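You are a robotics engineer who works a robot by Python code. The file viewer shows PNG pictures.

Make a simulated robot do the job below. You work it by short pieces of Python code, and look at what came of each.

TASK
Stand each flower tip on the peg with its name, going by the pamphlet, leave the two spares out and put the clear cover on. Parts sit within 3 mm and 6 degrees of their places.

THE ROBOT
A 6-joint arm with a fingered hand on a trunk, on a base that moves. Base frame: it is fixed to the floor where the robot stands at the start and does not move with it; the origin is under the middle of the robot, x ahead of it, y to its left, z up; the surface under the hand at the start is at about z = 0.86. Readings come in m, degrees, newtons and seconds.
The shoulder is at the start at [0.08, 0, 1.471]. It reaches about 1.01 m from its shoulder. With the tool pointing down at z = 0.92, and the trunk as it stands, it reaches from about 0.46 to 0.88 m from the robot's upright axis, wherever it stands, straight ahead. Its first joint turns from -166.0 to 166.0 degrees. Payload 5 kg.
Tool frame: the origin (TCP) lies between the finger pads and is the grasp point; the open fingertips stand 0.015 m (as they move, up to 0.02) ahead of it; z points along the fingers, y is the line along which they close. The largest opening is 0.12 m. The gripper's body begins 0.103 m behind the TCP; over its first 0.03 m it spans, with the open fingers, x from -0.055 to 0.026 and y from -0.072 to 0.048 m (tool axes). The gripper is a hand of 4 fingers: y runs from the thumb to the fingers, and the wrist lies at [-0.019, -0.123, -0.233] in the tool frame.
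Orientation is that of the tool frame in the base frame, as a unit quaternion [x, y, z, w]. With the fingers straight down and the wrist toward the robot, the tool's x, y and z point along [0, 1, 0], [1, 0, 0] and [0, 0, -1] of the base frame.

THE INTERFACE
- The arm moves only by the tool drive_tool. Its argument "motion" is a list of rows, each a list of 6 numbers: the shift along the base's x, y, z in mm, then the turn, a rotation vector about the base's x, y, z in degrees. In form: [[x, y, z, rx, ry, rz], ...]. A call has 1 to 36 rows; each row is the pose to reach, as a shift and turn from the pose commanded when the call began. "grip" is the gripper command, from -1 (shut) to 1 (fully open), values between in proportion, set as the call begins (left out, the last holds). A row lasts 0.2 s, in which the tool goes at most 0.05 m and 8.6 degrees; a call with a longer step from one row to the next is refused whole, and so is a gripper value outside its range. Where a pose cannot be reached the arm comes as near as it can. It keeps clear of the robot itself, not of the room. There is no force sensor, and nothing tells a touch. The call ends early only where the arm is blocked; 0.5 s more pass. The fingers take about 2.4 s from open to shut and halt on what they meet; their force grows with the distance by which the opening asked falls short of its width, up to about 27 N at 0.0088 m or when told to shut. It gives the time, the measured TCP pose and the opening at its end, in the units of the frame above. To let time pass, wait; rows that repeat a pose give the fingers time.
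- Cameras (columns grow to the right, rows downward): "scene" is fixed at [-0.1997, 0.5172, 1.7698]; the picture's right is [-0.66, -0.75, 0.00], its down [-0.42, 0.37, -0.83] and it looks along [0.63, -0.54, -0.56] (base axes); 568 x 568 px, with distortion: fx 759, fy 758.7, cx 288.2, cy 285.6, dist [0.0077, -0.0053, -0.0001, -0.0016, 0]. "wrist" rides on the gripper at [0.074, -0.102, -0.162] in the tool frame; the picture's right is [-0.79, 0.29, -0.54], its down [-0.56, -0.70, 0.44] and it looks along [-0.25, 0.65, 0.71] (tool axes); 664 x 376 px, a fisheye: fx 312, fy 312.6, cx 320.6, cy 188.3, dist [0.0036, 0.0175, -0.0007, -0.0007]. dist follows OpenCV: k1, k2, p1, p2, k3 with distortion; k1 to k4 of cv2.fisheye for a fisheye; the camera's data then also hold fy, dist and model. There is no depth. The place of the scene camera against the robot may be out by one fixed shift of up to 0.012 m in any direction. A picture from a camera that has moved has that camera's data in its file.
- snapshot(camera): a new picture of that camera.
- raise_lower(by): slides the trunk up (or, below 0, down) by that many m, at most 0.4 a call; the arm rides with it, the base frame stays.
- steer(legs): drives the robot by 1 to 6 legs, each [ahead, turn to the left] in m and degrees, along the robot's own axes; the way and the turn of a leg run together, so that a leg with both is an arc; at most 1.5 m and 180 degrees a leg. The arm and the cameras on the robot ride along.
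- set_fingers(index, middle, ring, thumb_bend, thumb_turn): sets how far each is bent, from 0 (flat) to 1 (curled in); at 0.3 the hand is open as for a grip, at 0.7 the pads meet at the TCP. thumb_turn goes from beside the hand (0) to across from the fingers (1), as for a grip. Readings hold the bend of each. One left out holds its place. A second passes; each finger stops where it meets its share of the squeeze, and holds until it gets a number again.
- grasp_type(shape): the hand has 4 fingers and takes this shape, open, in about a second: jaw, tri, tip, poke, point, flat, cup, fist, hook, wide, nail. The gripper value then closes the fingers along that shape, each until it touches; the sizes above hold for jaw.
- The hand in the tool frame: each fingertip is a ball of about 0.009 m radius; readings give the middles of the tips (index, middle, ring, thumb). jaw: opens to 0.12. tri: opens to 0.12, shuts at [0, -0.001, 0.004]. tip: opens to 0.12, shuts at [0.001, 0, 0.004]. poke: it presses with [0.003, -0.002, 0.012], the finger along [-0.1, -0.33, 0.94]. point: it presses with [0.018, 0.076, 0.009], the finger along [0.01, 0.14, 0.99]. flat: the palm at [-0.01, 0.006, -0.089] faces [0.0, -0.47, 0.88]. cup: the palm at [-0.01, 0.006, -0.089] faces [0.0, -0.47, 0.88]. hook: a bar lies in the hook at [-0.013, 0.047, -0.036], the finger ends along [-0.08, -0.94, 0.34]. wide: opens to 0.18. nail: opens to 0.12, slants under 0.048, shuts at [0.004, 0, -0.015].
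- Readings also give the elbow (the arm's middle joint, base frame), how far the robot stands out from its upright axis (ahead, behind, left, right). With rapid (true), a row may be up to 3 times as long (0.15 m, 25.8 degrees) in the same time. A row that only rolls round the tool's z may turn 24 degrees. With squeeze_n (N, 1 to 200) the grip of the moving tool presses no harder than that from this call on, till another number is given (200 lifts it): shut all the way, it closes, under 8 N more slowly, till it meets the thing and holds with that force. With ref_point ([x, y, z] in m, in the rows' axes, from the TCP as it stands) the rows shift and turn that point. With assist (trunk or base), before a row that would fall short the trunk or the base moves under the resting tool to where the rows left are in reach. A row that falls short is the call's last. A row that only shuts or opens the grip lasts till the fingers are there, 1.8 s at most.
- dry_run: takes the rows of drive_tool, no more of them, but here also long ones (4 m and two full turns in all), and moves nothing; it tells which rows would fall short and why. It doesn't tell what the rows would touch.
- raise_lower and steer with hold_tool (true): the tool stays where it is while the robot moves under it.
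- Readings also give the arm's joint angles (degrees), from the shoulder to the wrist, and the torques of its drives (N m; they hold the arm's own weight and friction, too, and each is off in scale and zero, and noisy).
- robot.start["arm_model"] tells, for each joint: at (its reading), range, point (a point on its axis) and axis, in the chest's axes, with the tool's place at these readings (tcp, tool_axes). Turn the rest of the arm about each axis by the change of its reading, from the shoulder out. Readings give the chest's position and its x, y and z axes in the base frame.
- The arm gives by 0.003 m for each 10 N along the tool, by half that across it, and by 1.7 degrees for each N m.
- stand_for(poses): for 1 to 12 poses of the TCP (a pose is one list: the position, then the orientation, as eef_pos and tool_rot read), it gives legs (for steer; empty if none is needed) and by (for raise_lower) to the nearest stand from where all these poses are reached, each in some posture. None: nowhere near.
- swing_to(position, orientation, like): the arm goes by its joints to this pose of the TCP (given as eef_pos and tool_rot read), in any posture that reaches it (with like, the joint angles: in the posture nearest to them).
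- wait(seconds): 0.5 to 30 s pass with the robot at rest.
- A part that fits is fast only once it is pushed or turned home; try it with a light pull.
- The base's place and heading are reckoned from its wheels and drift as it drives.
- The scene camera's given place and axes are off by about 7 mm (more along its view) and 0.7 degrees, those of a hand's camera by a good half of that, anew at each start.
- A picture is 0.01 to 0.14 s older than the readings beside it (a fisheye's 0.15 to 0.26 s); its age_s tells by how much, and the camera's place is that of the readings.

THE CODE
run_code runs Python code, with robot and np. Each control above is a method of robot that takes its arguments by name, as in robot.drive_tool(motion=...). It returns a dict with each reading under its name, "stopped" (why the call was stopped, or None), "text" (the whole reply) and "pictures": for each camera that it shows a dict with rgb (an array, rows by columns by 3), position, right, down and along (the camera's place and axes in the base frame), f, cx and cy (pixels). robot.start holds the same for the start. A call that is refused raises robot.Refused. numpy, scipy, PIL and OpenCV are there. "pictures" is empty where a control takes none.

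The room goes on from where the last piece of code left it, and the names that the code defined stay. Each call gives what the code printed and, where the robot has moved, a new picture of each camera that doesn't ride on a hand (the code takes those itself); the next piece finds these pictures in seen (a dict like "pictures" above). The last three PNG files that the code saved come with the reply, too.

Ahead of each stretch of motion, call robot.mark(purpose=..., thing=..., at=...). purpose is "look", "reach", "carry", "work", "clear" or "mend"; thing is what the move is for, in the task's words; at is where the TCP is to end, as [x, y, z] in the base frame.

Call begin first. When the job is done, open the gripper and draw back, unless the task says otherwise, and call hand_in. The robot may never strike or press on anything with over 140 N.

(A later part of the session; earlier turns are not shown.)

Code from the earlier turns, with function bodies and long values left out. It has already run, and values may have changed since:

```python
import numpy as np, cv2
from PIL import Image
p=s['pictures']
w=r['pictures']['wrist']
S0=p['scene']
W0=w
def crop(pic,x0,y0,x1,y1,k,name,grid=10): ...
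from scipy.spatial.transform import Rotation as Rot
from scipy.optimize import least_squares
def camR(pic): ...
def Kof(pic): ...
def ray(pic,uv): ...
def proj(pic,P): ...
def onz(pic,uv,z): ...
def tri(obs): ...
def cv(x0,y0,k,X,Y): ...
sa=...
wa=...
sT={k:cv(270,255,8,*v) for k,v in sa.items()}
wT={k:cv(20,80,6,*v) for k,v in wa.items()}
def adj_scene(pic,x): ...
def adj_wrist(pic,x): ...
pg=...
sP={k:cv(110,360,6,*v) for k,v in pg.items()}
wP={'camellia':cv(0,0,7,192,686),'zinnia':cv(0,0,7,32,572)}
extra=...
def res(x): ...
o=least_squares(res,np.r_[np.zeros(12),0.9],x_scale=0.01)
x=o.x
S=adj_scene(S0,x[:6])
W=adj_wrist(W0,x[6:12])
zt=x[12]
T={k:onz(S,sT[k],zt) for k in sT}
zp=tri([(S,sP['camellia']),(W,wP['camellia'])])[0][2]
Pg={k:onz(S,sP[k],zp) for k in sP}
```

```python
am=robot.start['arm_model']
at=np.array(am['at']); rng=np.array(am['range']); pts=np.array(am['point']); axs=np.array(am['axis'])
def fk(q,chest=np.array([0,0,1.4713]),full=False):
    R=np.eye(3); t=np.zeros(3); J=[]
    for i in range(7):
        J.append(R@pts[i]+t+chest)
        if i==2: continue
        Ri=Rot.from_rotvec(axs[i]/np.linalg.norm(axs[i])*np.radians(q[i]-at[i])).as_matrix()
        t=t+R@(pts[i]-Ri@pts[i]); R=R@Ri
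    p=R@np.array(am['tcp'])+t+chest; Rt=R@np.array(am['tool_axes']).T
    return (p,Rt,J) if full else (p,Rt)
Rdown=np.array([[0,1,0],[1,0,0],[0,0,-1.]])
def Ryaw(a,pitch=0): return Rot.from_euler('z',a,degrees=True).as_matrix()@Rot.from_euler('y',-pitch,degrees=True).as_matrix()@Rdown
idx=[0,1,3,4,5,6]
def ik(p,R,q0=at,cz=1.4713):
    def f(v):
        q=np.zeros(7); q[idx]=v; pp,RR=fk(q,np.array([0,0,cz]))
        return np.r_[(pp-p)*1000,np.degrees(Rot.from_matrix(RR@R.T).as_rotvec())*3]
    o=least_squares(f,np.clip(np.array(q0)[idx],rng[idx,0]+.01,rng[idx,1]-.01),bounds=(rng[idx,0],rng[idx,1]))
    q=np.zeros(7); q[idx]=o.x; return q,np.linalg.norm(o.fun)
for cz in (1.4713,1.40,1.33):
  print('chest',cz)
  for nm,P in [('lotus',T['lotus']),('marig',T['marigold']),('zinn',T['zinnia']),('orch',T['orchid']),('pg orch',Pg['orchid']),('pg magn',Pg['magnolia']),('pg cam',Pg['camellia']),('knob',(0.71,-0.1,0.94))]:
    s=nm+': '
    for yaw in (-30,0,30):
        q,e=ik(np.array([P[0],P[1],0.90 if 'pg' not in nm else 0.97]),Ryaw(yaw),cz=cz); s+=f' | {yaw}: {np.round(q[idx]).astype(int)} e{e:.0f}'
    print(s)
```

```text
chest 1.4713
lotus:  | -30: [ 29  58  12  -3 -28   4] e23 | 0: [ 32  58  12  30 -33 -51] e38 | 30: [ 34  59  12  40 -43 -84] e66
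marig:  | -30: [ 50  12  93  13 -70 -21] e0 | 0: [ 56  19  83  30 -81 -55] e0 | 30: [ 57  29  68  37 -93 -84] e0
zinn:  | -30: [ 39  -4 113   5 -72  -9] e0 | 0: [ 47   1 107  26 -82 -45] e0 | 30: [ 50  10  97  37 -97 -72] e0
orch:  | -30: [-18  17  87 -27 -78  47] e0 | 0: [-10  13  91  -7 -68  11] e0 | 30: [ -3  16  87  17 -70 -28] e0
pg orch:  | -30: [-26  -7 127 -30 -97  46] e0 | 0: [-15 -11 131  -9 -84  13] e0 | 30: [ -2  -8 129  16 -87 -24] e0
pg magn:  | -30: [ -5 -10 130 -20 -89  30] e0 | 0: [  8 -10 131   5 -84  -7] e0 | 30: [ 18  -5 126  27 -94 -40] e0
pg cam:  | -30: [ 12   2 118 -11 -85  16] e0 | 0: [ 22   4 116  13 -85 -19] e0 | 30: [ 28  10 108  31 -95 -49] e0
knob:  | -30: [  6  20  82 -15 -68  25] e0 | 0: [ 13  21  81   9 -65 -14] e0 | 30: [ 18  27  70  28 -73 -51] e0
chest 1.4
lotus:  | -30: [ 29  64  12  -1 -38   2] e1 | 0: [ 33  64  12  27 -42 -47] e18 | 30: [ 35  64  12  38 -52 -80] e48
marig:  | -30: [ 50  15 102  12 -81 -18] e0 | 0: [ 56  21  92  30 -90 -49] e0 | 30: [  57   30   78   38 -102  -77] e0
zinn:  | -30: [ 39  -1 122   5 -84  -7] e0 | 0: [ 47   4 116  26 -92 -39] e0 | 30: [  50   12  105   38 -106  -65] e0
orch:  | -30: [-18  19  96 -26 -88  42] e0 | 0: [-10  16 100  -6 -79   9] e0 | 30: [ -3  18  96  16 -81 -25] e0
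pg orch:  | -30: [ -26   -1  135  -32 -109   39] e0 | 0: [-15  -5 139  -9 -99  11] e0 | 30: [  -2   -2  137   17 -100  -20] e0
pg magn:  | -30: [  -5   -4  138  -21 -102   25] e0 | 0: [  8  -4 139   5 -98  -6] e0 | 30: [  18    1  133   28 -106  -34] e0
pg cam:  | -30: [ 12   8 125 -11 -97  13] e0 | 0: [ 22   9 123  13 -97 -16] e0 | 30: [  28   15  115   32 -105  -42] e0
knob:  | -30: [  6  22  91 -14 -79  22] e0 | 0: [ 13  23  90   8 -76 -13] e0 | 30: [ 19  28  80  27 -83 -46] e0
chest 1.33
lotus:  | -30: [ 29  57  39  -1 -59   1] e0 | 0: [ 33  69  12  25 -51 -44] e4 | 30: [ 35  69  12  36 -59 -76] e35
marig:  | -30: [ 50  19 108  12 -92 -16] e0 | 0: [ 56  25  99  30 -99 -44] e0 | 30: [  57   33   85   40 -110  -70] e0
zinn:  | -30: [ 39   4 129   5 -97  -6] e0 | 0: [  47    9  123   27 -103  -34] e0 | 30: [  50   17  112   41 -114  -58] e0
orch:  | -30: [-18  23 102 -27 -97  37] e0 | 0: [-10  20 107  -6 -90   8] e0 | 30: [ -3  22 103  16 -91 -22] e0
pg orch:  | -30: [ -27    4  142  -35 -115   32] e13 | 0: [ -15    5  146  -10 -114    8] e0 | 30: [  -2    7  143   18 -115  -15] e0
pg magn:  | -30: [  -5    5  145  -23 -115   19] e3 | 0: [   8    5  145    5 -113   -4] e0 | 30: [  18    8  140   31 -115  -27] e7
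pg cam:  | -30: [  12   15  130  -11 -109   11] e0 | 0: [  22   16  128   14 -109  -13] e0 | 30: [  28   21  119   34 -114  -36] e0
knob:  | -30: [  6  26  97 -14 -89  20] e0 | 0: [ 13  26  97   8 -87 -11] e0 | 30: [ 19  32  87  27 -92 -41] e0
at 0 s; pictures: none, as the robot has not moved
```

```python
def quat(R): return list(map(float,Rot.from_matrix(R).as_quat()))
poses=[[*map(float,(T['lotus'][0],T['lotus'][1],0.893)),*quat(Ryaw(-28))],
[*map(float,(Pg['orchid'][0],Pg['orchid'][1],0.99)),*quat(Ryaw(5))],
[*map(float,(Pg['magnolia'][0],Pg['magnolia'][1],0.99)),*quat(Ryaw(5))],
[0.512,-0.015,1.04,*quat(Ryaw(5))],
[*map(float,(T['zinnia'][0],T['zinnia'][1],0.99)),*quat(Ryaw(-10))]]
r=robot.stand_for(poses=poses); print(r['text'] if isinstance(r,dict) else r)
for cz in (1.40,1.39,1.38,1.37):
    print(cz,[ (np.round(ik(np.array(p_[:3]),Rot.from_quat(p_[3:]).as_matrix(),cz=cz)[0][[3,5]]).tolist()) for p_ in poses])
print(robot.dry_run(motion=[[float((T['lotus'][0]-0.4971)*1000),float((T['lotus'][1]+0.5162)*1000),-235,0,0,-28]])['text'])
```

```text
legs: [[0.0, -71.6], [0.4743, 0.0], [0.0, 71.6]]
by: 0.0
1.4 [[12.0, -37.0], [141.0, -102.0], [140.0, -103.0], [139.0, -112.0], [127.0, -104.0]]
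1.39 [[12.0, -39.0], [142.0, -104.0], [141.0, -105.0], [140.0, -114.0], [128.0, -105.0]]
1.38 [[21.0, -45.0], [143.0, -107.0], [142.0, -107.0], [141.0, -115.0], [129.0, -107.0]]
1.37 [[26.0, -48.0], [144.0, -109.0], [143.0, -109.0], [142.0, -115.0], [129.0, -109.0]]
would fall short: row 1 (row 1: the arm is stretched; short by 0.048 m and 3.0 degrees; the last pose is in reach with the trunk moved by -0.1 m; with assist the robot looks for a place from which the rows are in reach)
fingertips at the last pose, as now bent (base frame): [[0.875, -0.407, 0.888], [0.866, -0.427, 0.887], [0.855, -0.446, 0.892], [0.75, -0.35, 0.89]]
at 0 s; pictures: scene
```

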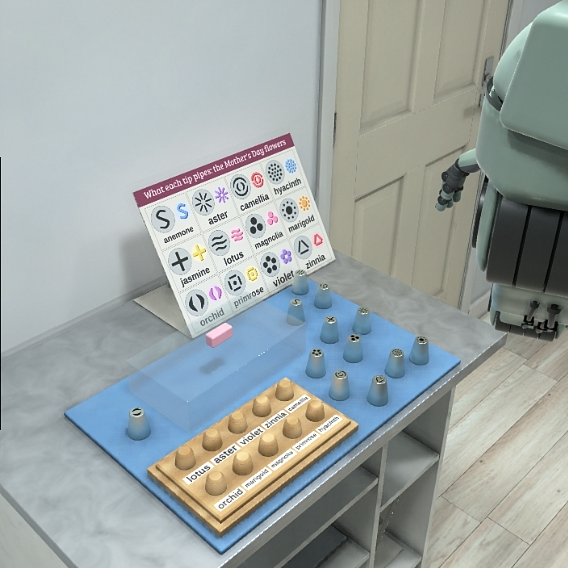

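```python
robot.mark(purpose='reach',thing='marigold tip',at=[0.491,-0.400,0.893])
r=robot.grasp_type(shape='tri'); print(r['text'])
last=r
def snapw():
    r=robot.snapshot(camera='wrist'); w=dict(r['pictures']['wrist'])
    for k in ('eef_pos','tool_rot','fingertips','width','joint angles'):
        w[k]=r.get(k,last.get(k))
    return w
print(robot.snapshot(camera='wrist').keys())
W1=snapw()
Image.fromarray(W1['rgb']).resize((1328,752),Image.LANCZOS).save('b.png')
```

```text
t: 0.9
eef_pos: [0.497, -0.5163, 1.1277]
tool_rot: [0.707, 0.707, 0.0, 0.0]
width: 0.1183
shape: tri
bend: [0.31, 0.3, 0.94, 0.3, 0.97]
fingertips: [[0.0108, 0.0685, 0.0038], [-0.0111, 0.0691, 0.0042], [-0.0335, -0.0084, -0.0625], [-0.0003, -0.0707, 0.002]]
joint angles: [61.3, 43.2, 0.0, 81.2, 32.7, -102.2, -47.8]
joint torques: [0.39, 30.38, -1.58, 6.96, 1.36, 0.79, 0.0]
elbow: [0.2266, -0.2673, 1.2024]
trunk travel left (down, up): [-0.75, 0.09]
robot x, y, heading: [-0.0008, -0.0024, 0.0]
stands out: [0.587, 0.296, 0.338, 0.59]
chest position: [-0.0002, -0.0003, 1.4713]
chest axes: [[1.0, 0.0, 0.0], [0.0, 1.0, 0.0002], [0.0, -0.0002, 1.0]]
dict_keys(['stopped', 'text', 'taken', 'pictures'])
at 1 s; pictures: scene, b.png
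```

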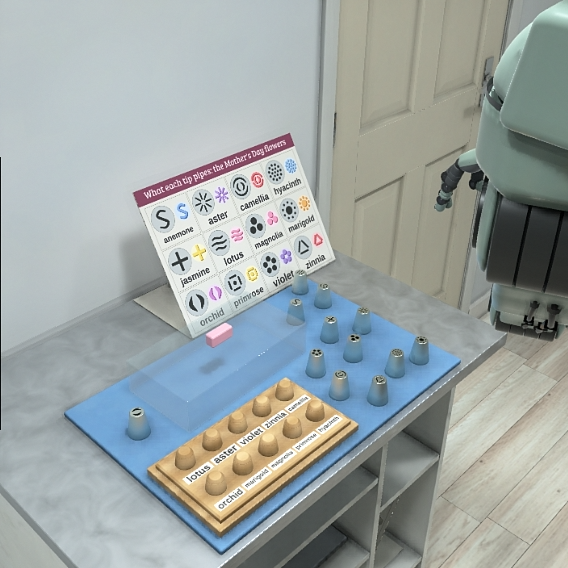

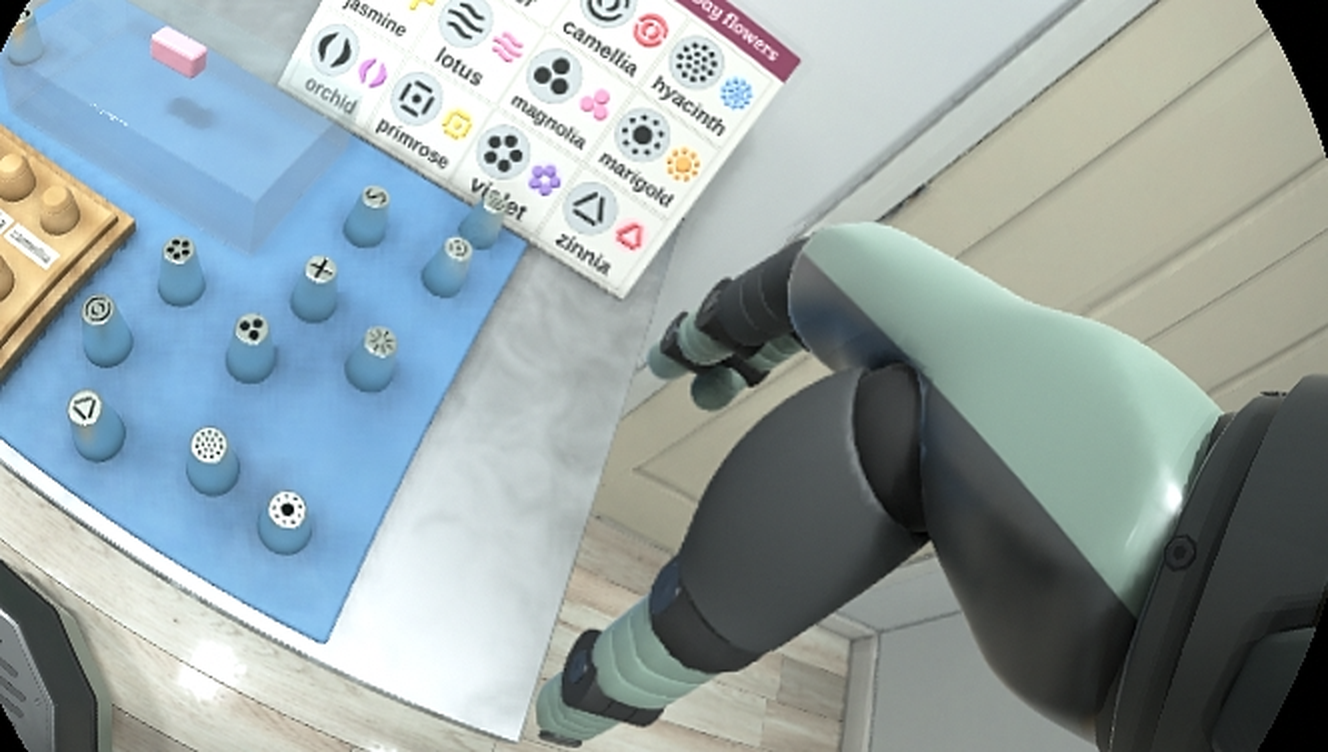

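```python
from scipy.spatial.transform import Slerp
cmd={'p':np.array(last['eef_pos'],float),'R':Rdown.copy()}
def gv(wd): return float(np.clip(-1+2*wd/0.12,-1,1))
def rows_for(way,Rt=None,vmax=0.040,wmax=6.5,rad=0.02,n=None,rspan=(0.0,1.0)):
    P=[cmd['p']]+[np.array(a,float) for a in way]
    Q=[P[0]]
    for i in range(1,len(P)-1):
        a,b,c=P[i-1],P[i],P[i+1]; la=np.linalg.norm(b-a); lc=np.linalg.norm(c-b)
        r1=min(rad,la*0.5); r2=min(rad,lc*0.5)
        s_=b+(a-b)/max(la,1e-9)*r1; e_=b+(c-b)/max(lc,1e-9)*r2
        for t in np.linspace(0,1,12): Q.append((1-t)**2*s_+2*t*(1-t)*b+t*t*e_)
    Q.append(P[-1]); Q=np.array(Q)
    s=np.r_[0,np.cumsum(np.linalg.norm(np.diff(Q,axis=0),axis=1))]; L=s[-1]
    Rt=cmd['R'] if Rt is None else Rt
    rv=Rot.from_matrix(Rt@cmd['R'].T).as_rotvec(degrees=True)
    if n is None: n=int(max(2,np.ceil(1.5*L/vmax),np.ceil(1.5*np.linalg.norm(rv)/wmax/(rspan[1]-rspan[0]))))
    rows=[]
    for i in range(1,n+1):
        t=i/n; u=3*t*t-2*t**3
        pp=np.array([np.interp(u*L,s,Q[:,j]) for j in range(3)]) if L>1e-9 else Q[-1]
        tr=np.clip((t-rspan[0])/(rspan[1]-rspan[0]),0,1); ur=3*tr*tr-2*tr**3
        rows.append([float(v) for v in np.r_[(pp-cmd['p'])*1000,rv*ur]])
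    return rows,P[-1],Rt
def show(r): print('t',r['t'],'pos',r['eef_pos'],'err mm',np.round((np.array(r['eef_pos'])-cmd['p'])*1000,1),'rot err',np.round(Rot.from_matrix(Rot.from_quat(r['tool_rot']).as_matrix()@cmd['R'].T).as_rotvec(degrees=True),2),'w',r['width'],'stopped',r['stopped'],'\n  tips',r['fingertips'],'q',r['joint angles'],'chest',r['chest position'])
def go(way,Rt=None,grip=None,squeeze=None,**k):
    global last
    rows,pe,Re=rows_for(way,Rt,**k)
    kw={}
    if grip is not None: kw['grip']=grip
    if squeeze is not None: kw['squeeze_n']=squeeze
    r=robot.drive_tool(motion=rows,**kw); last=r
    cmd['p']=pe.copy(); cmd['R']=Re.copy(); show(r)
    if r['stopped'] or 'short' in r['text']: print(r['text'])
    return r
def fingers(grip,squeeze=None,n=1):
    global last
    kw={} if squeeze is None else {'squeeze_n':squeeze}
    r=robot.drive_tool(motion=[[0,0,0,0,0,0]]*n,grip=grip,**kw); last=r; show(r); return r
WS=[W0]
def look(name='b.png',k=2):
    w=snapw(); WS.append(w)
    if name: Image.fromarray(cv2.resize(w['rgb'],None,fx=k,fy=k,interpolation=cv2.INTER_CUBIC)).save(name)
    print('wrist picture',len(WS)-1); return w
P=T['marigold']
r=go([[P[0],P[1]-0.02,1.02],[P[0],P[1],0.955]],Ryaw(-18),grip=gv(0.05),rad=0.05)
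print(r['pictures'].keys())
w=look()
```

```text
t 3.0 pos [0.487, -0.3978, 0.9538] err mm [-4.   2.2 -1.2] rot err [ 0.07 -0.09  0.02] w 0.051 stopped None 
  tips [[0.0112, 0.0342, 0.0054], [-0.0128, 0.034, 0.0045], [-0.0332, -0.0092, -0.0654], [-0.0001, -0.0351, 0.0036]] q [53.1, 15.4, 0.0, 97.9, 20.5, -82.3, -32.2] chest [-0.0, -0.0001, 1.4713]
dict_keys([])
wrist picture 1
at 3 s; pictures: scene, b.png
```

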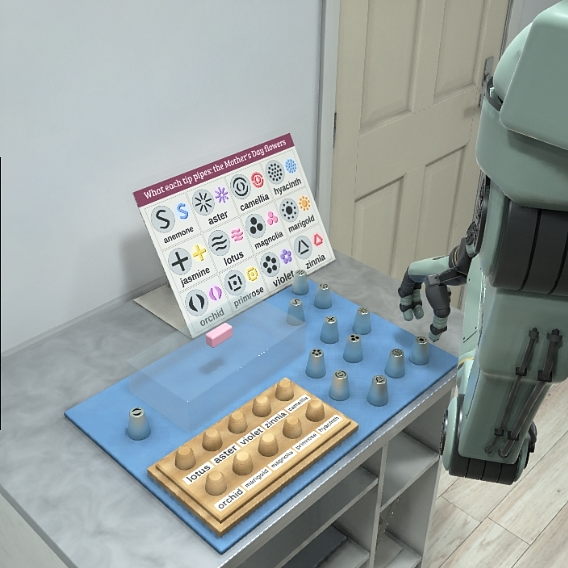

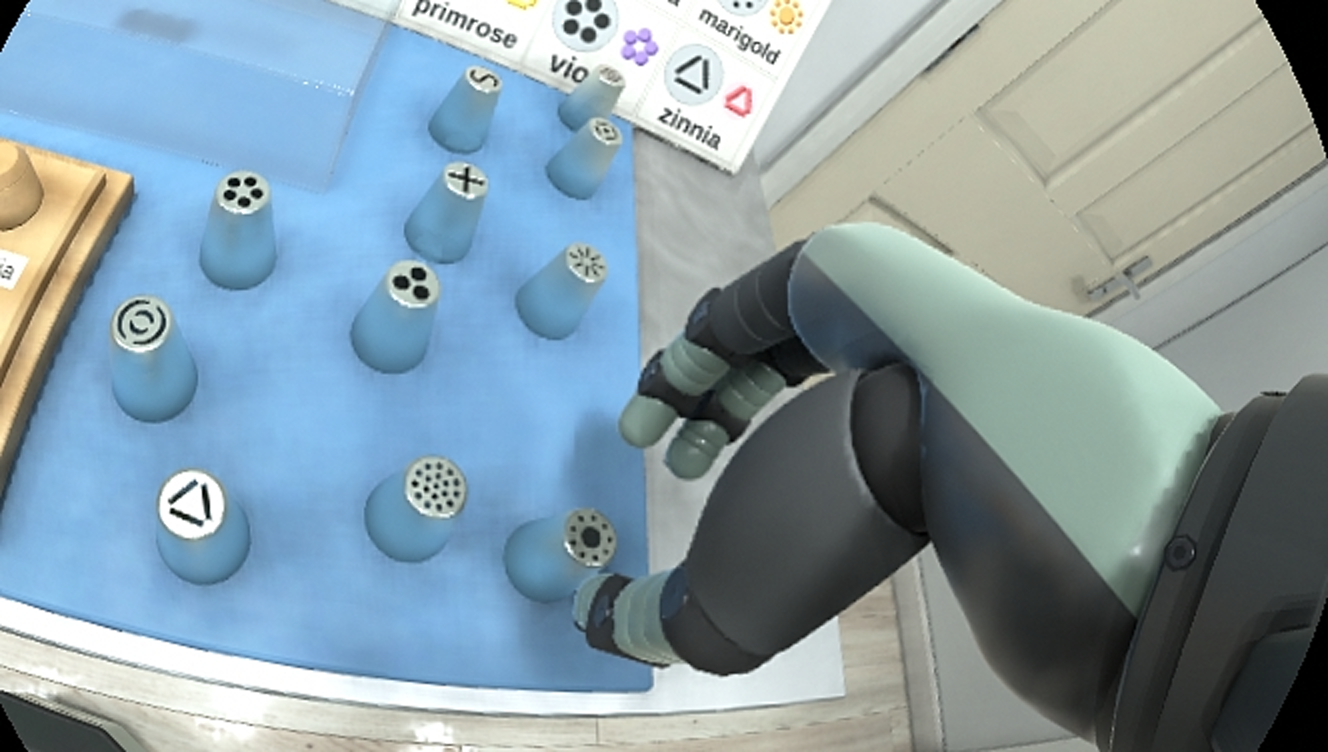

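```python
print(fk(last['joint angles'])[0], last['eef_pos'])
def toolpose(w): return np.array(w['eef_pos'],float),Rot.from_quat(w['tool_rot']).as_matrix()
W0['eef_pos']=robot.start['eef_pos']; W0['tool_rot']=robot.start['tool_rot']; W0['fingertips']=robot.start['fingertips']; W0['joint angles']=robot.start['joint angles']
for w_ in WS:
    p_,R_=toolpose(w_); print(R_.T@(w_['position']-p_), (R_.T@camR(w_)).T.ravel())
m1=dict(anemone=(483,79),lotus=(610,77),primrose=(605,131),jasmine=(466,180),violet=(243,191),camellia=(141,322),magnolia=(412,283),aster=(586,263),zinnia=(191,504),hyacinth=(436,487),marigold=(590,538))
m1={k:cv(0,0,2,*v) for k,v in m1.items()}
Wc=adj_wrist(WS[1],x[6:12])
for k in m1: print(k,proj(Wc,T[k])-m1[k],*tri([(adj_wrist(W0,x[6:12]),wT[k]),(Wc,m1[k])]))
crop(WS[1],230,170,400,350,7,'a.png')
```

```text
[ 0.4865 -0.3968  0.955 ] [0.487, -0.3978, 0.9538]
[ 0.0747 -0.1025 -0.161 ] [-0.7906  0.2876 -0.5407 -0.559  -0.6993  0.4454 -0.25    0.6544  0.7136]
[ 0.0733 -0.1004 -0.1626] [-0.7906  0.2882 -0.5403 -0.5584 -0.7015  0.4429 -0.2514  0.6518  0.7155]
anemone [-3.8807 -2.0554] [ 0.7287 -0.3077  0.9144] [np.float64(0.0017668032085400266), np.float64(0.00176680320854023)]
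lotus [-4.0304 -3.1094] [ 0.8033 -0.3862  0.9146] [np.float64(0.003144930183940809), np.float64(0.0031449301839408185)]
primrose [-4.3931 -2.1724] [ 0.7335 -0.3882  0.9152] [np.float64(0.0015259703608903035), np.float64(0.001525970360890434)]
jasmine [-4.3346 -2.5252] [ 0.6423 -0.3192  0.9143] [np.float64(0.0017170763474499186), np.float64(0.001717076347449829)]
violet [-3.5644 -1.6142] [ 0.5854 -0.2302  0.9145] [np.float64(0.0012538963910284917), np.float64(0.0012538963910285537)]
camellia [-2.6529 -2.0742] [ 0.5153 -0.2203  0.9142] [np.float64(0.001155684324825103), np.float64(0.0011556843248250223)]
magnolia [-3.932  -2.6327] [ 0.5727 -0.3116  0.9137] [np.float64(0.001228195264912354), np.float64(0.0012281952649126216)]
aster [-4.1882 -3.1836] [ 0.6223 -0.3875  0.9141] [np.float64(0.0017435270270700007), np.float64(0.0017435270270702108)]
zinnia [-2.5392 -3.2933] [ 0.4616 -0.2618  0.9155] [np.float64(0.0010394299437681332), np.float64(0.0010394299437681692)]
hyacinth [-5.1542 -3.5849] [ 0.4921 -0.3395  0.9151] [np.float64(0.0012104887952963514), np.float64(0.0012104887952965157)]
marigold [-4.7931 -3.5009] [ 0.4883 -0.4011  0.9146] [np.float64(0.0014171163990630592), np.float64(0.0014171163990633583)]
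at 3 s; pictures: a.png
```

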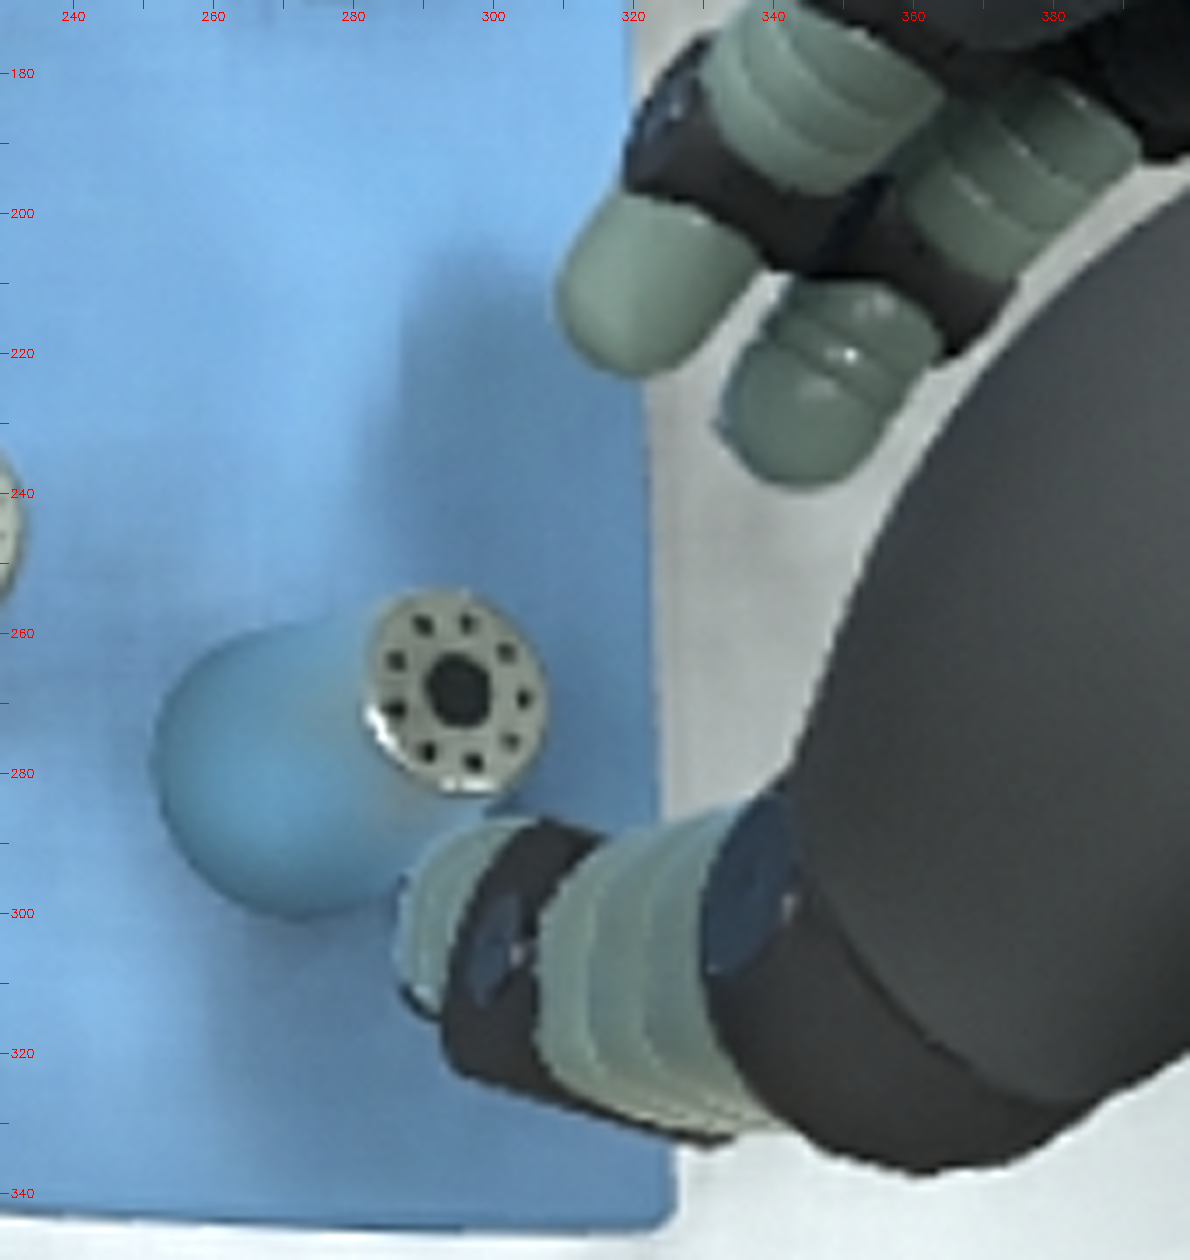

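```python
from scipy.ndimage import map_coordinates, gaussian_filter
from scipy.sparse import lil_matrix
CT=np.array([0.074,-0.1015,-0.162])
u_,_,v_=np.linalg.svd(np.mean([toolpose(w_)[1].T@camR(w_) for w_ in WS],axis=0)); RT=u_@v_
def toolcam(pic,xw=np.zeros(6)):
    q=dict(pic); q['position']=CT.copy(); q['right'],q['down'],q['along']=RT.T
    return adj_wrist(q,xw)
tc=toolcam(WS[1])
print(proj(tc,WS[1]['fingertips']))
print(proj(toolcam(W0),W0['fingertips']), proj(toolcam(W1),W1['fingertips']))
def overlay(pic,curves,box,k,name,cols=None):
    x0,y0,x1,y1=box
    c=np.ascontiguousarray(cv2.resize(pic['rgb'][y0:y1,x0:x1],None,fx=k,fy=k,interpolation=cv2.INTER_CUBIC))
    for i,cu in enumerate(curves):
        col=(255,0,0) if cols is None else cols[i]
        for u in np.array(cu).reshape(-1,2):
            if np.all(np.abs(u)<5000): cv2.circle(c,(int(round((u[0]-x0+.5)*k-.5)),int(round((u[1]-y0+.5)*k-.5))),1,col,-1)
    Image.fromarray(c).save(name)
def ball(pic,c,r=0.009,n=30):
    d=np.array(c)-pic['position']; d/=np.linalg.norm(d); a=np.cross(d,[1,0,0]); a/=np.linalg.norm(a); b=np.cross(d,a)
    t=np.linspace(0,2*np.pi,n,endpoint=False)
    return proj(pic,np.array(c)+r*(np.outer(np.cos(t),a)+np.outer(np.sin(t),b)))
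overlay(WS[1],[ball(tc,f) for f in WS[1]['fingertips']],(260,170,400,350),7,'a.png')
overlay(W1,[ball(tc,f) for f in W1['fingertips']],(250,140,420,376),5,'b.png')
```

```text
[[318.1398 208.3614]
 [344.4414 225.6129]
 [431.6703 260.135 ]
 [301.0698 301.6791]]
[[334.8456 177.4292]
 [355.8562 193.2828]
 [379.4183 206.1306]
 [282.0353 352.8411]] [[332.3976 175.4239]
 [353.4219 190.6245]
 [428.0428 260.7683]
 [282.7022 355.752 ]]
at 3 s; pictures: a.png, b.png
```

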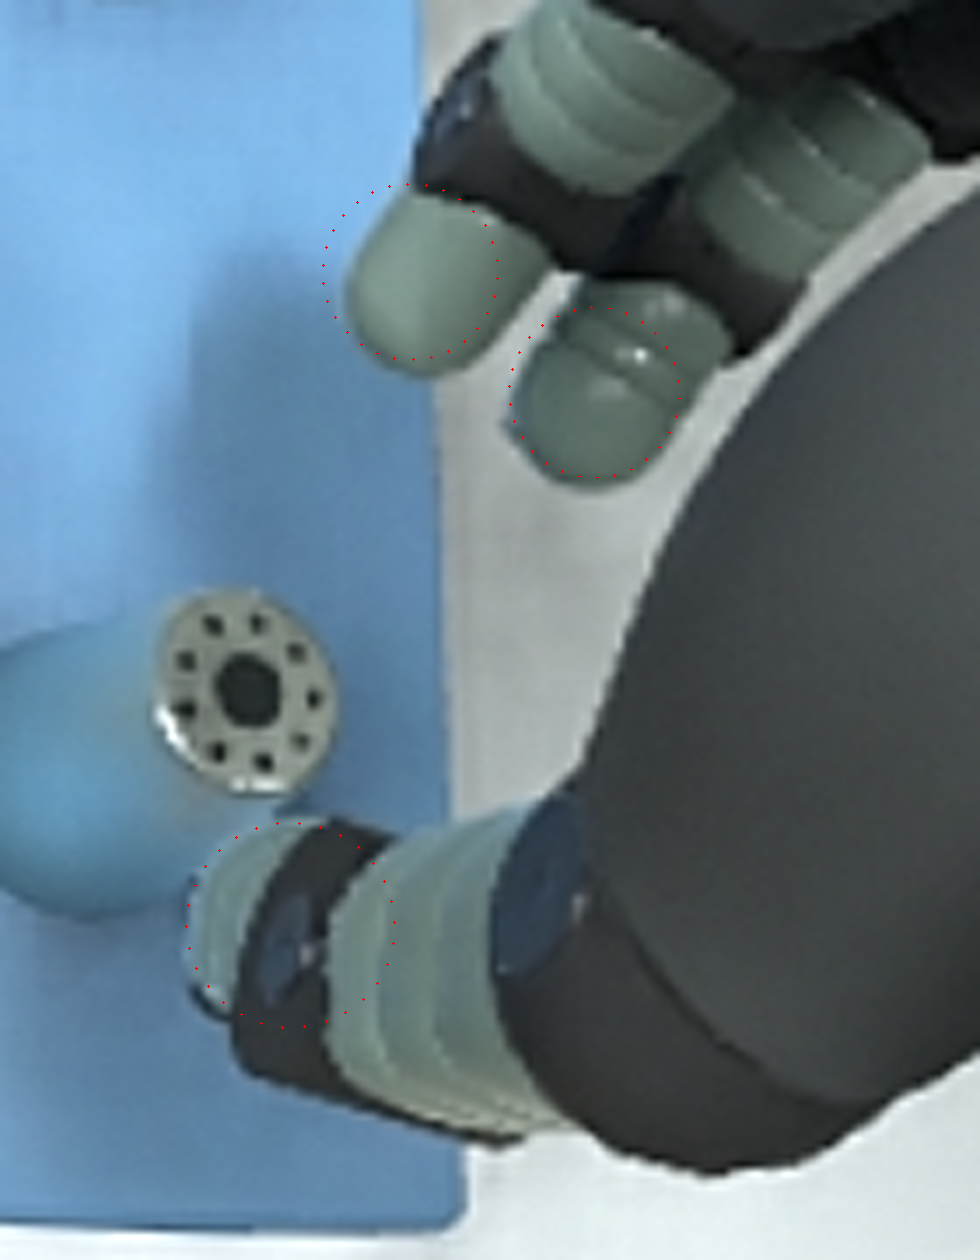

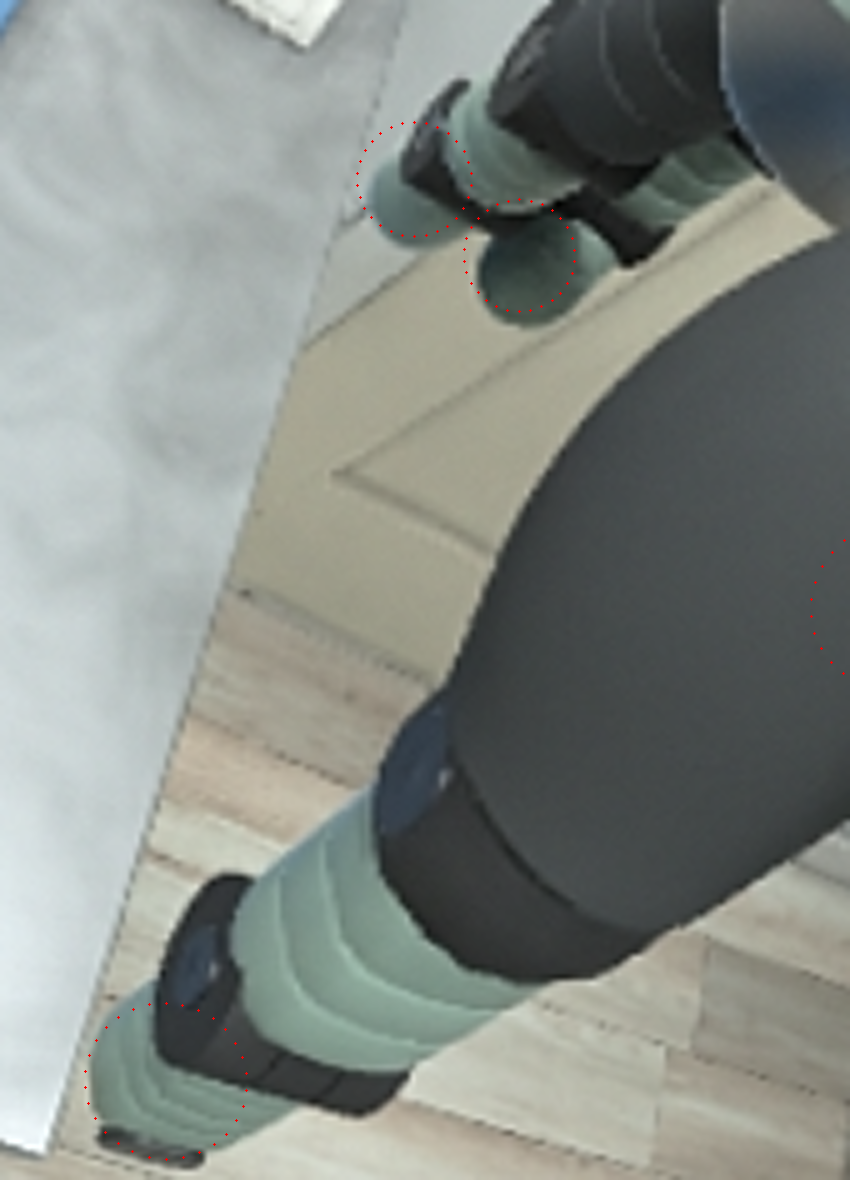

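```python
class PV:
    def __init__(s): s.v=[]; s.mu=[]; s.sg=[]; s.ix={}
    def add(s,name,val,sig,mu=None):
        val=np.atleast_1d(np.array(val,float)); n=len(val)
        if name in s.ix: return
        s.ix[name]=slice(len(s.v),len(s.v)+n); s.v=np.r_[s.v,val]; s.mu=np.r_[s.mu,val if mu is None else np.broadcast_to(mu,n)]; s.sg=np.r_[s.sg,np.broadcast_to(sig,n)]
    def __getitem__(s,k): return s.v[s.ix[k]]
    def set(s,k,val,mu=False):
        s.v[s.ix[k]]=val
        if mu: s.mu[s.ix[k]]=val
pv=PV(); rd=np.radians
pv.add('scene',x[:6],[.009]*3+[rd(.5)]*3,mu=0); pv.add('mount',np.zeros(6),[.003]*3+[rd(.3)]*3,mu=0)
pv.add('zmat',0.864,0.01); pv.add('tipdim',[0.049,0.0175,0.011],0.01)
for k in T: pv.add('t_'+k,T[k][:2]-[0.003,0.002],0.05)
views={'S0':S0,'w0':W0,'w1':WS[1]}
def addview(n,pic):
    views[n]=pic
    if pic['model']=='fisheye': pv.add('v_'+n,np.zeros(6),[.0008]*3+[rd(.1)]*3)
for n in list(views): addview(n,views[n])
def cam(n):
    pic=views[n]
    if pic['model']!='fisheye': return adj_scene(pic,pv['scene'])
    return adj_scene(adj_wrist(pic,pv['mount']),pv['v_'+n])
def camdeps(n): return ['scene'] if views[n]['model']!='fisheye' else ['mount','v_'+n]
# a term: (deps, function -> residual vector)
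terms={}
def solve(free=None,iters=8,verbose=True,use=None):
    TT={k:v for k,v in terms.items() if (use is None or use(k)) and (free is None or any(d in free for d in v[0]))}
    N=len(pv.v); fi=np.arange(N) if free is None else np.concatenate([np.arange(N)[pv.ix[k]] for k in free])
    for it in range(iters):
        H=np.diag(1/pv.sg**2); g=(pv.v-pv.mu)/pv.sg**2; cost=0
        for key,(deps,f) in TT.items():
            r0=f(); 
            if len(r0)==0: continue
            ii=np.concatenate([np.arange(N)[pv.ix[d]] for d in deps if free is None or d in free]); J=np.zeros((len(r0),len(ii)))
            for a,i in enumerate(ii):
                pv.v[i]+=1e-6; J[:,a]=(f()-r0)/1e-6; pv.v[i]-=1e-6
            wt=1/(1+(r0/(1.0 if key[0]=='e' else 4.0))**2)
            H[np.ix_(ii,ii)]+=J.T@(J*wt[:,None]); g[ii]+=J.T@(wt*r0)
        d=np.linalg.solve(H[np.ix_(fi,fi)],-g[fi]); pv.v[fi]+=d
        if np.abs(d).max()<2e-6: break
    pv.sd=np.zeros(N); pv.sd[fi]=np.sqrt(np.diag(np.linalg.inv(H[np.ix_(fi,fi)])))
def pt_term(n,key,deps,fP,uv,sig=0.5):
    uv=np.array(uv,float)
    terms[('p',n,key)]=(camdeps(n)+deps,lambda:((proj(cam(n),fP())-uv)/sig).ravel())
def tiptop(k): return np.r_[pv['t_'+k],pv['zmat'][0]+pv['tipdim'][0]]
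for n,D in (('S0',sT),('w0',wT),('w1',m1)):
    for k in D: pt_term(n,'top'+k,['t_'+k,'zmat','tipdim'],lambda k=k:tiptop(k),D[k],0.7)
def fing_term(key,f3,uv,sig=1.5):
    uv=np.array(uv,float); terms[('f',key)]=(['mount'],lambda:((proj(toolcam(W0,pv['mount']),f3)-uv)/sig).ravel())
fing_term('a',[[0.0112,0.0342,0.0054],[-0.0118,0.034,0.0045]],[[320.2,211.8],[344.3,227.6]])
fing_term('b',[[0.0108,0.0685,0.0038],[-0.0111,0.0691,0.0042]],[[333.2,178.7],[355.2,194.5]])
solve()
def rep(keys=None):
    for k in (keys or pv.ix):
        v=pv[k].copy(); s=pv.sd[pv.ix[k]].copy()
        if len(v)==6 and (k in('scene','mount') or k.startswith('v_')): v[:3]*=1000; s[:3]*=1000; v[3:]=np.degrees(v[3:]); s[3:]=np.degrees(s[3:]); print(k,np.round(v,2),'+-',np.round(s,2))
        else: print(k,v,'+-',np.round(s*1000,1))
# edges
def prep(pic):
    if 'fl' not in pic: pic['fl']=gaussian_filter(pic['rgb'].astype(float),(0.6,0.6,0))
    return pic['fl']
def find_edges(pic,uv,nv,rng_=2.5,thr=5):
    im=prep(pic); ts=np.arange(-rng_-0.5,rng_+0.501,0.25); tv=np.c_[-nv[:,1],nv[:,0]]
    pr=0
    for o in (-0.7,0,0.7):
        X=uv[:,None,:]+ts[None,:,None]*nv[:,None,:]+o*tv[:,None,:]
        pr=pr+np.stack([map_coordinates(im[...,c],[X[...,1],X[...,0]],order=1,mode='nearest') for c in range(3)],-1)/3
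    G=np.linalg.norm(pr[:,4:]-pr[:,:-4],axis=-1); tt=ts[2:-2]
    j=np.argmax(G*np.exp(-0.5*(tt/(rng_*1.2))**2),1); ok=(j>0)&(j<len(tt)-1)&(G[np.arange(len(j)),j]>thr)
    out=np.zeros(len(j))
    for i in range(len(j)):
        a=j[i]
        while 0<a<len(tt)-1 and G[i,a+1]>G[i,a]: a+=1
        while 0<a<len(tt)-1 and G[i,a-1]>G[i,a]: a-=1
        if a==0 or a==len(tt)-1: ok[i]=False; continue
        lo=max(0,a-3); hi=min(len(tt),a+4); ww=np.maximum(G[i,lo:hi]-0.6*G[i,a],0); out[i]=(ww*tt[lo:hi]).sum()/max(ww.sum(),1e-9)
    Hh,Ww=im.shape[:2]; ok&=(uv[:,0]>4)&(uv[:,0]<Ww-5)&(uv[:,1]>4)&(uv[:,1]<Hh-5)
    if pic['model']=='fisheye': ok&=np.hypot(uv[:,0]-pic['cx'],uv[:,1]-pic['cy'])<345
    return uv+out[:,None]*nv,ok
def frustum_samples(C,c0,h,rb,rt,ax=None,parts='bst',nb=16,ns=7,nt=10):
    Rm=np.eye(3) if ax is None else ax
    d=Rm.T@(C-c0); ph=np.arctan2(d[1],d[0]); D=np.hypot(d[0],d[1]); k=(rb-rt)/h
    al=np.arccos(np.clip((rb-k*d[2])/D,-1,1)); A=[];Z=[];dA=[];dZ=[]
    if 'b' in parts: a=ph+np.linspace(-al,al,nb)*0.95; A+=list(a); Z+=[0]*nb; dA+=[1]*nb; dZ+=[0]*nb
    if 's' in parts:
        for sgn in (-1,1): A+=[ph+sgn*al]*ns; Z+=list(np.linspace(.1,.85,ns)); dA+=[0]*ns; dZ+=[1]*ns
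    if 't' in parts: a=ph+np.pi+np.linspace(-1,1,nt)*max(np.pi-al,1.2)*0.95; A+=list(a); Z+=[1]*nt; dA+=[1]*nt; dZ+=[0]*nt
    if 'T' in parts: a=ph+np.linspace(0,2*np.pi,2*nt,endpoint=False); A+=list(a); Z+=[1]*2*nt; dA+=[1]*2*nt; dZ+=[0]*2*nt
    return np.array(A),np.array(Z,float),np.array(dA),np.array(dZ)
def frustum_pts(c0,h,rb,rt,A,Z,ax=None):
    r=rb+(rt-rb)*Z; L=np.c_[r*np.cos(A),r*np.sin(A),Z*h]
    return c0+(L if ax is None else L@ax.T)
EP={}
def edge_term(n,key,deps,fP,fP2,mask=None,rng_=2.5,sig=0.6,thr=5):
    c=cam(n); uv=proj(c,fP()); t=proj(c,fP2())-uv; t/=np.linalg.norm(t,axis=1)[:,None]+1e-12; nv=np.c_[-t[:,1],t[:,0]]
    e,ok=find_edges(views[n],uv,nv,rng_,thr)
    if mask is not None: ok&=mask(uv,fP())
    terms.pop(('e',n,key),None); EP.pop((n,key),None)
    if ok.sum()<4: return
    e=e[ok]; nv=nv[ok]; EP[(n,key)]=(e,lambda:proj(cam(n),fP()))
    terms[('e',n,key)]=(camdeps(n)+deps,lambda:((proj(cam(n),fP()[ok])-e)*nv).sum(1)/sig)
def handmask(n):
    pic=views[n]
    if 'hm' not in pic:
        im=pic['rgb'].astype(int); m=np.zeros(im.shape[:2],np.uint8)
        if pic['model']=='fisheye':
            tcc=toolcam(pic); ft=np.array(pic['fingertips'])
            for f,root in ((ft[0],(405,135)),(ft[1],(410,175)),(ft[3],(420,260))):
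                u=proj(tcc,f); cv2.circle(m,(int(u[0]),int(u[1])),18,1,-1); cv2.line(m,(int(u[0])+10,int(u[1])),root,1,44)
            cv2.fillPoly(m,[np.array([[335,150],[400,100],[664,100],[664,376],[340,345],[330,290],[345,230]])],1)
        pic['hm']=m
    return pic['hm']
def tipc(k): return np.r_[pv['t_'+k],pv['zmat'][0]]
def hull_of(c,c0,h,rb,rt):
    a=np.linspace(0,2*np.pi,24); u=proj(c,frustum_pts(c0,h,rb,rt,np.r_[a,a],np.r_[a*0,a*0+1])); return cv2.convexHull(u.astype(np.float32))
def mkmask(n,occ):
    c=cam(n); hs=[(np.linalg.norm((o[0]-c['position'])[:2]),hull_of(c,*o),o[0]) for o in occ]; hm=handmask(n)
    def m(uv,P,own=None):
        ok=np.ones(len(uv),bool)
        for i,u in enumerate(uv):
            xi,yi=int(round(u[0])),int(round(u[1]))
            if not(0<=xi<hm.shape[1] and 0<=yi<hm.shape[0]) or hm[yi,xi]: ok[i]=False; continue
            dd=np.linalg.norm((P[i]-c['position'])[:2])
            for d,hh,c0 in hs:
                if own is not None and np.linalg.norm(c0[:2]-own[:2])<0.01: continue
                if d<dd+0.01 and cv2.pointPolygonTest(hh,(float(u[0]),float(u[1])),True)>-2.5: ok[i]=False;break
        return ok
    return m
present={n:list(T) for n in views}
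def occluders(n): return [(tipc(k),*pv['tipdim']) for k in present[n]]
def tip_edges(n,rng_=2.5,which=None):
    m=mkmask(n,occluders(n))
    for k in (which or present[n]):
        A,Z,dA,dZ=frustum_samples(cam(n)['position'],tipc(k),*pv['tipdim'])
        edge_term(n,'tip'+k,['t_'+k,'zmat','tipdim'],lambda k=k,A=A,Z=Z:frustum_pts(tipc(k),*pv['tipdim'],A,Z),lambda:frustum_pts(tipc(k),*pv['tipdim'],A+dA*.01,Z+dZ*.01),lambda uv,P:m(uv,P,tipc(k)),rng_)
for rr in (4,2.5,1.5):
    for n in views: tip_edges(n,rr)
    solve(iters=4)
rep()
def showfit(n,box,k,name):
    cs=[];cols=[]
    for (nn,key),(e,f) in EP.items():
        if nn==n: cs+= [f(),e]; cols+=[(255,0,0),(255,255,0)]
    overlay(views[n],cs,box,k,name,cols)
showfit('w1',(40,20,340,310),5,'a.png'); showfit('S0',(270,255,450,420),7,'b.png')
for n in views: print(n,np.median(np.abs(np.concatenate([f() for k,(d,f) in terms.items() if k[0]=='e' and k[1]==n])))*0.6)
```

```text
scene [18.92  2.79 -7.48 -0.85 -0.03 -0.03] +- [4.92 5.04 3.9  0.09 0.09 0.21]
mount [ 0.79 -2.67 -2.55 -0.09 -0.48 -0.28] +- [0.79 0.83 2.4  0.14 0.13 0.16]
zmat [0.8697] +- [2.3]
tipdim [0.0438 0.0192 0.0114] +- [0.3 0.1 0.1]
t_lotus [ 0.8035 -0.3819] +- [2.3 1.6]
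t_primrose [ 0.7353 -0.3842] +- [2.1 1.4]
t_anemone [ 0.7291 -0.3034] +- [2.1 1.5]
t_aster [ 0.6231 -0.3837] +- [1.8 1.3]
t_jasmine [ 0.643  -0.3151] +- [1.8 1.3]
t_magnolia [ 0.5729 -0.3083] +- [1.7 1.3]
t_marigold [ 0.4886 -0.3987] +- [1.6 1.3]
t_hyacinth [ 0.4925 -0.3364] +- [1.6 1.3]
t_violet [ 0.5858 -0.2257] +- [1.8 1.5]
t_camellia [ 0.5149 -0.2164] +- [1.7 1.5]
t_zinnia [ 0.4614 -0.258 ] +- [1.6 1.4]
t_orchid [0.6604 0.1   ] +- [2.7 2.6]
v_w0 [ 0.39 -0.82  0.06 -0.01  0.07 -0.12] +- [0.67 0.7  0.7  0.08 0.08 0.07]
v_w1 [-0.53  0.79 -0.03  0.01 -0.    0.14] +- [0.66 0.69 0.7  0.08 0.08 0.07]
S0 0.15089664024354119
w0 0.18415769570847118
w1 0.24328219245394006
at 3 s; pictures: a.png, b.png
```

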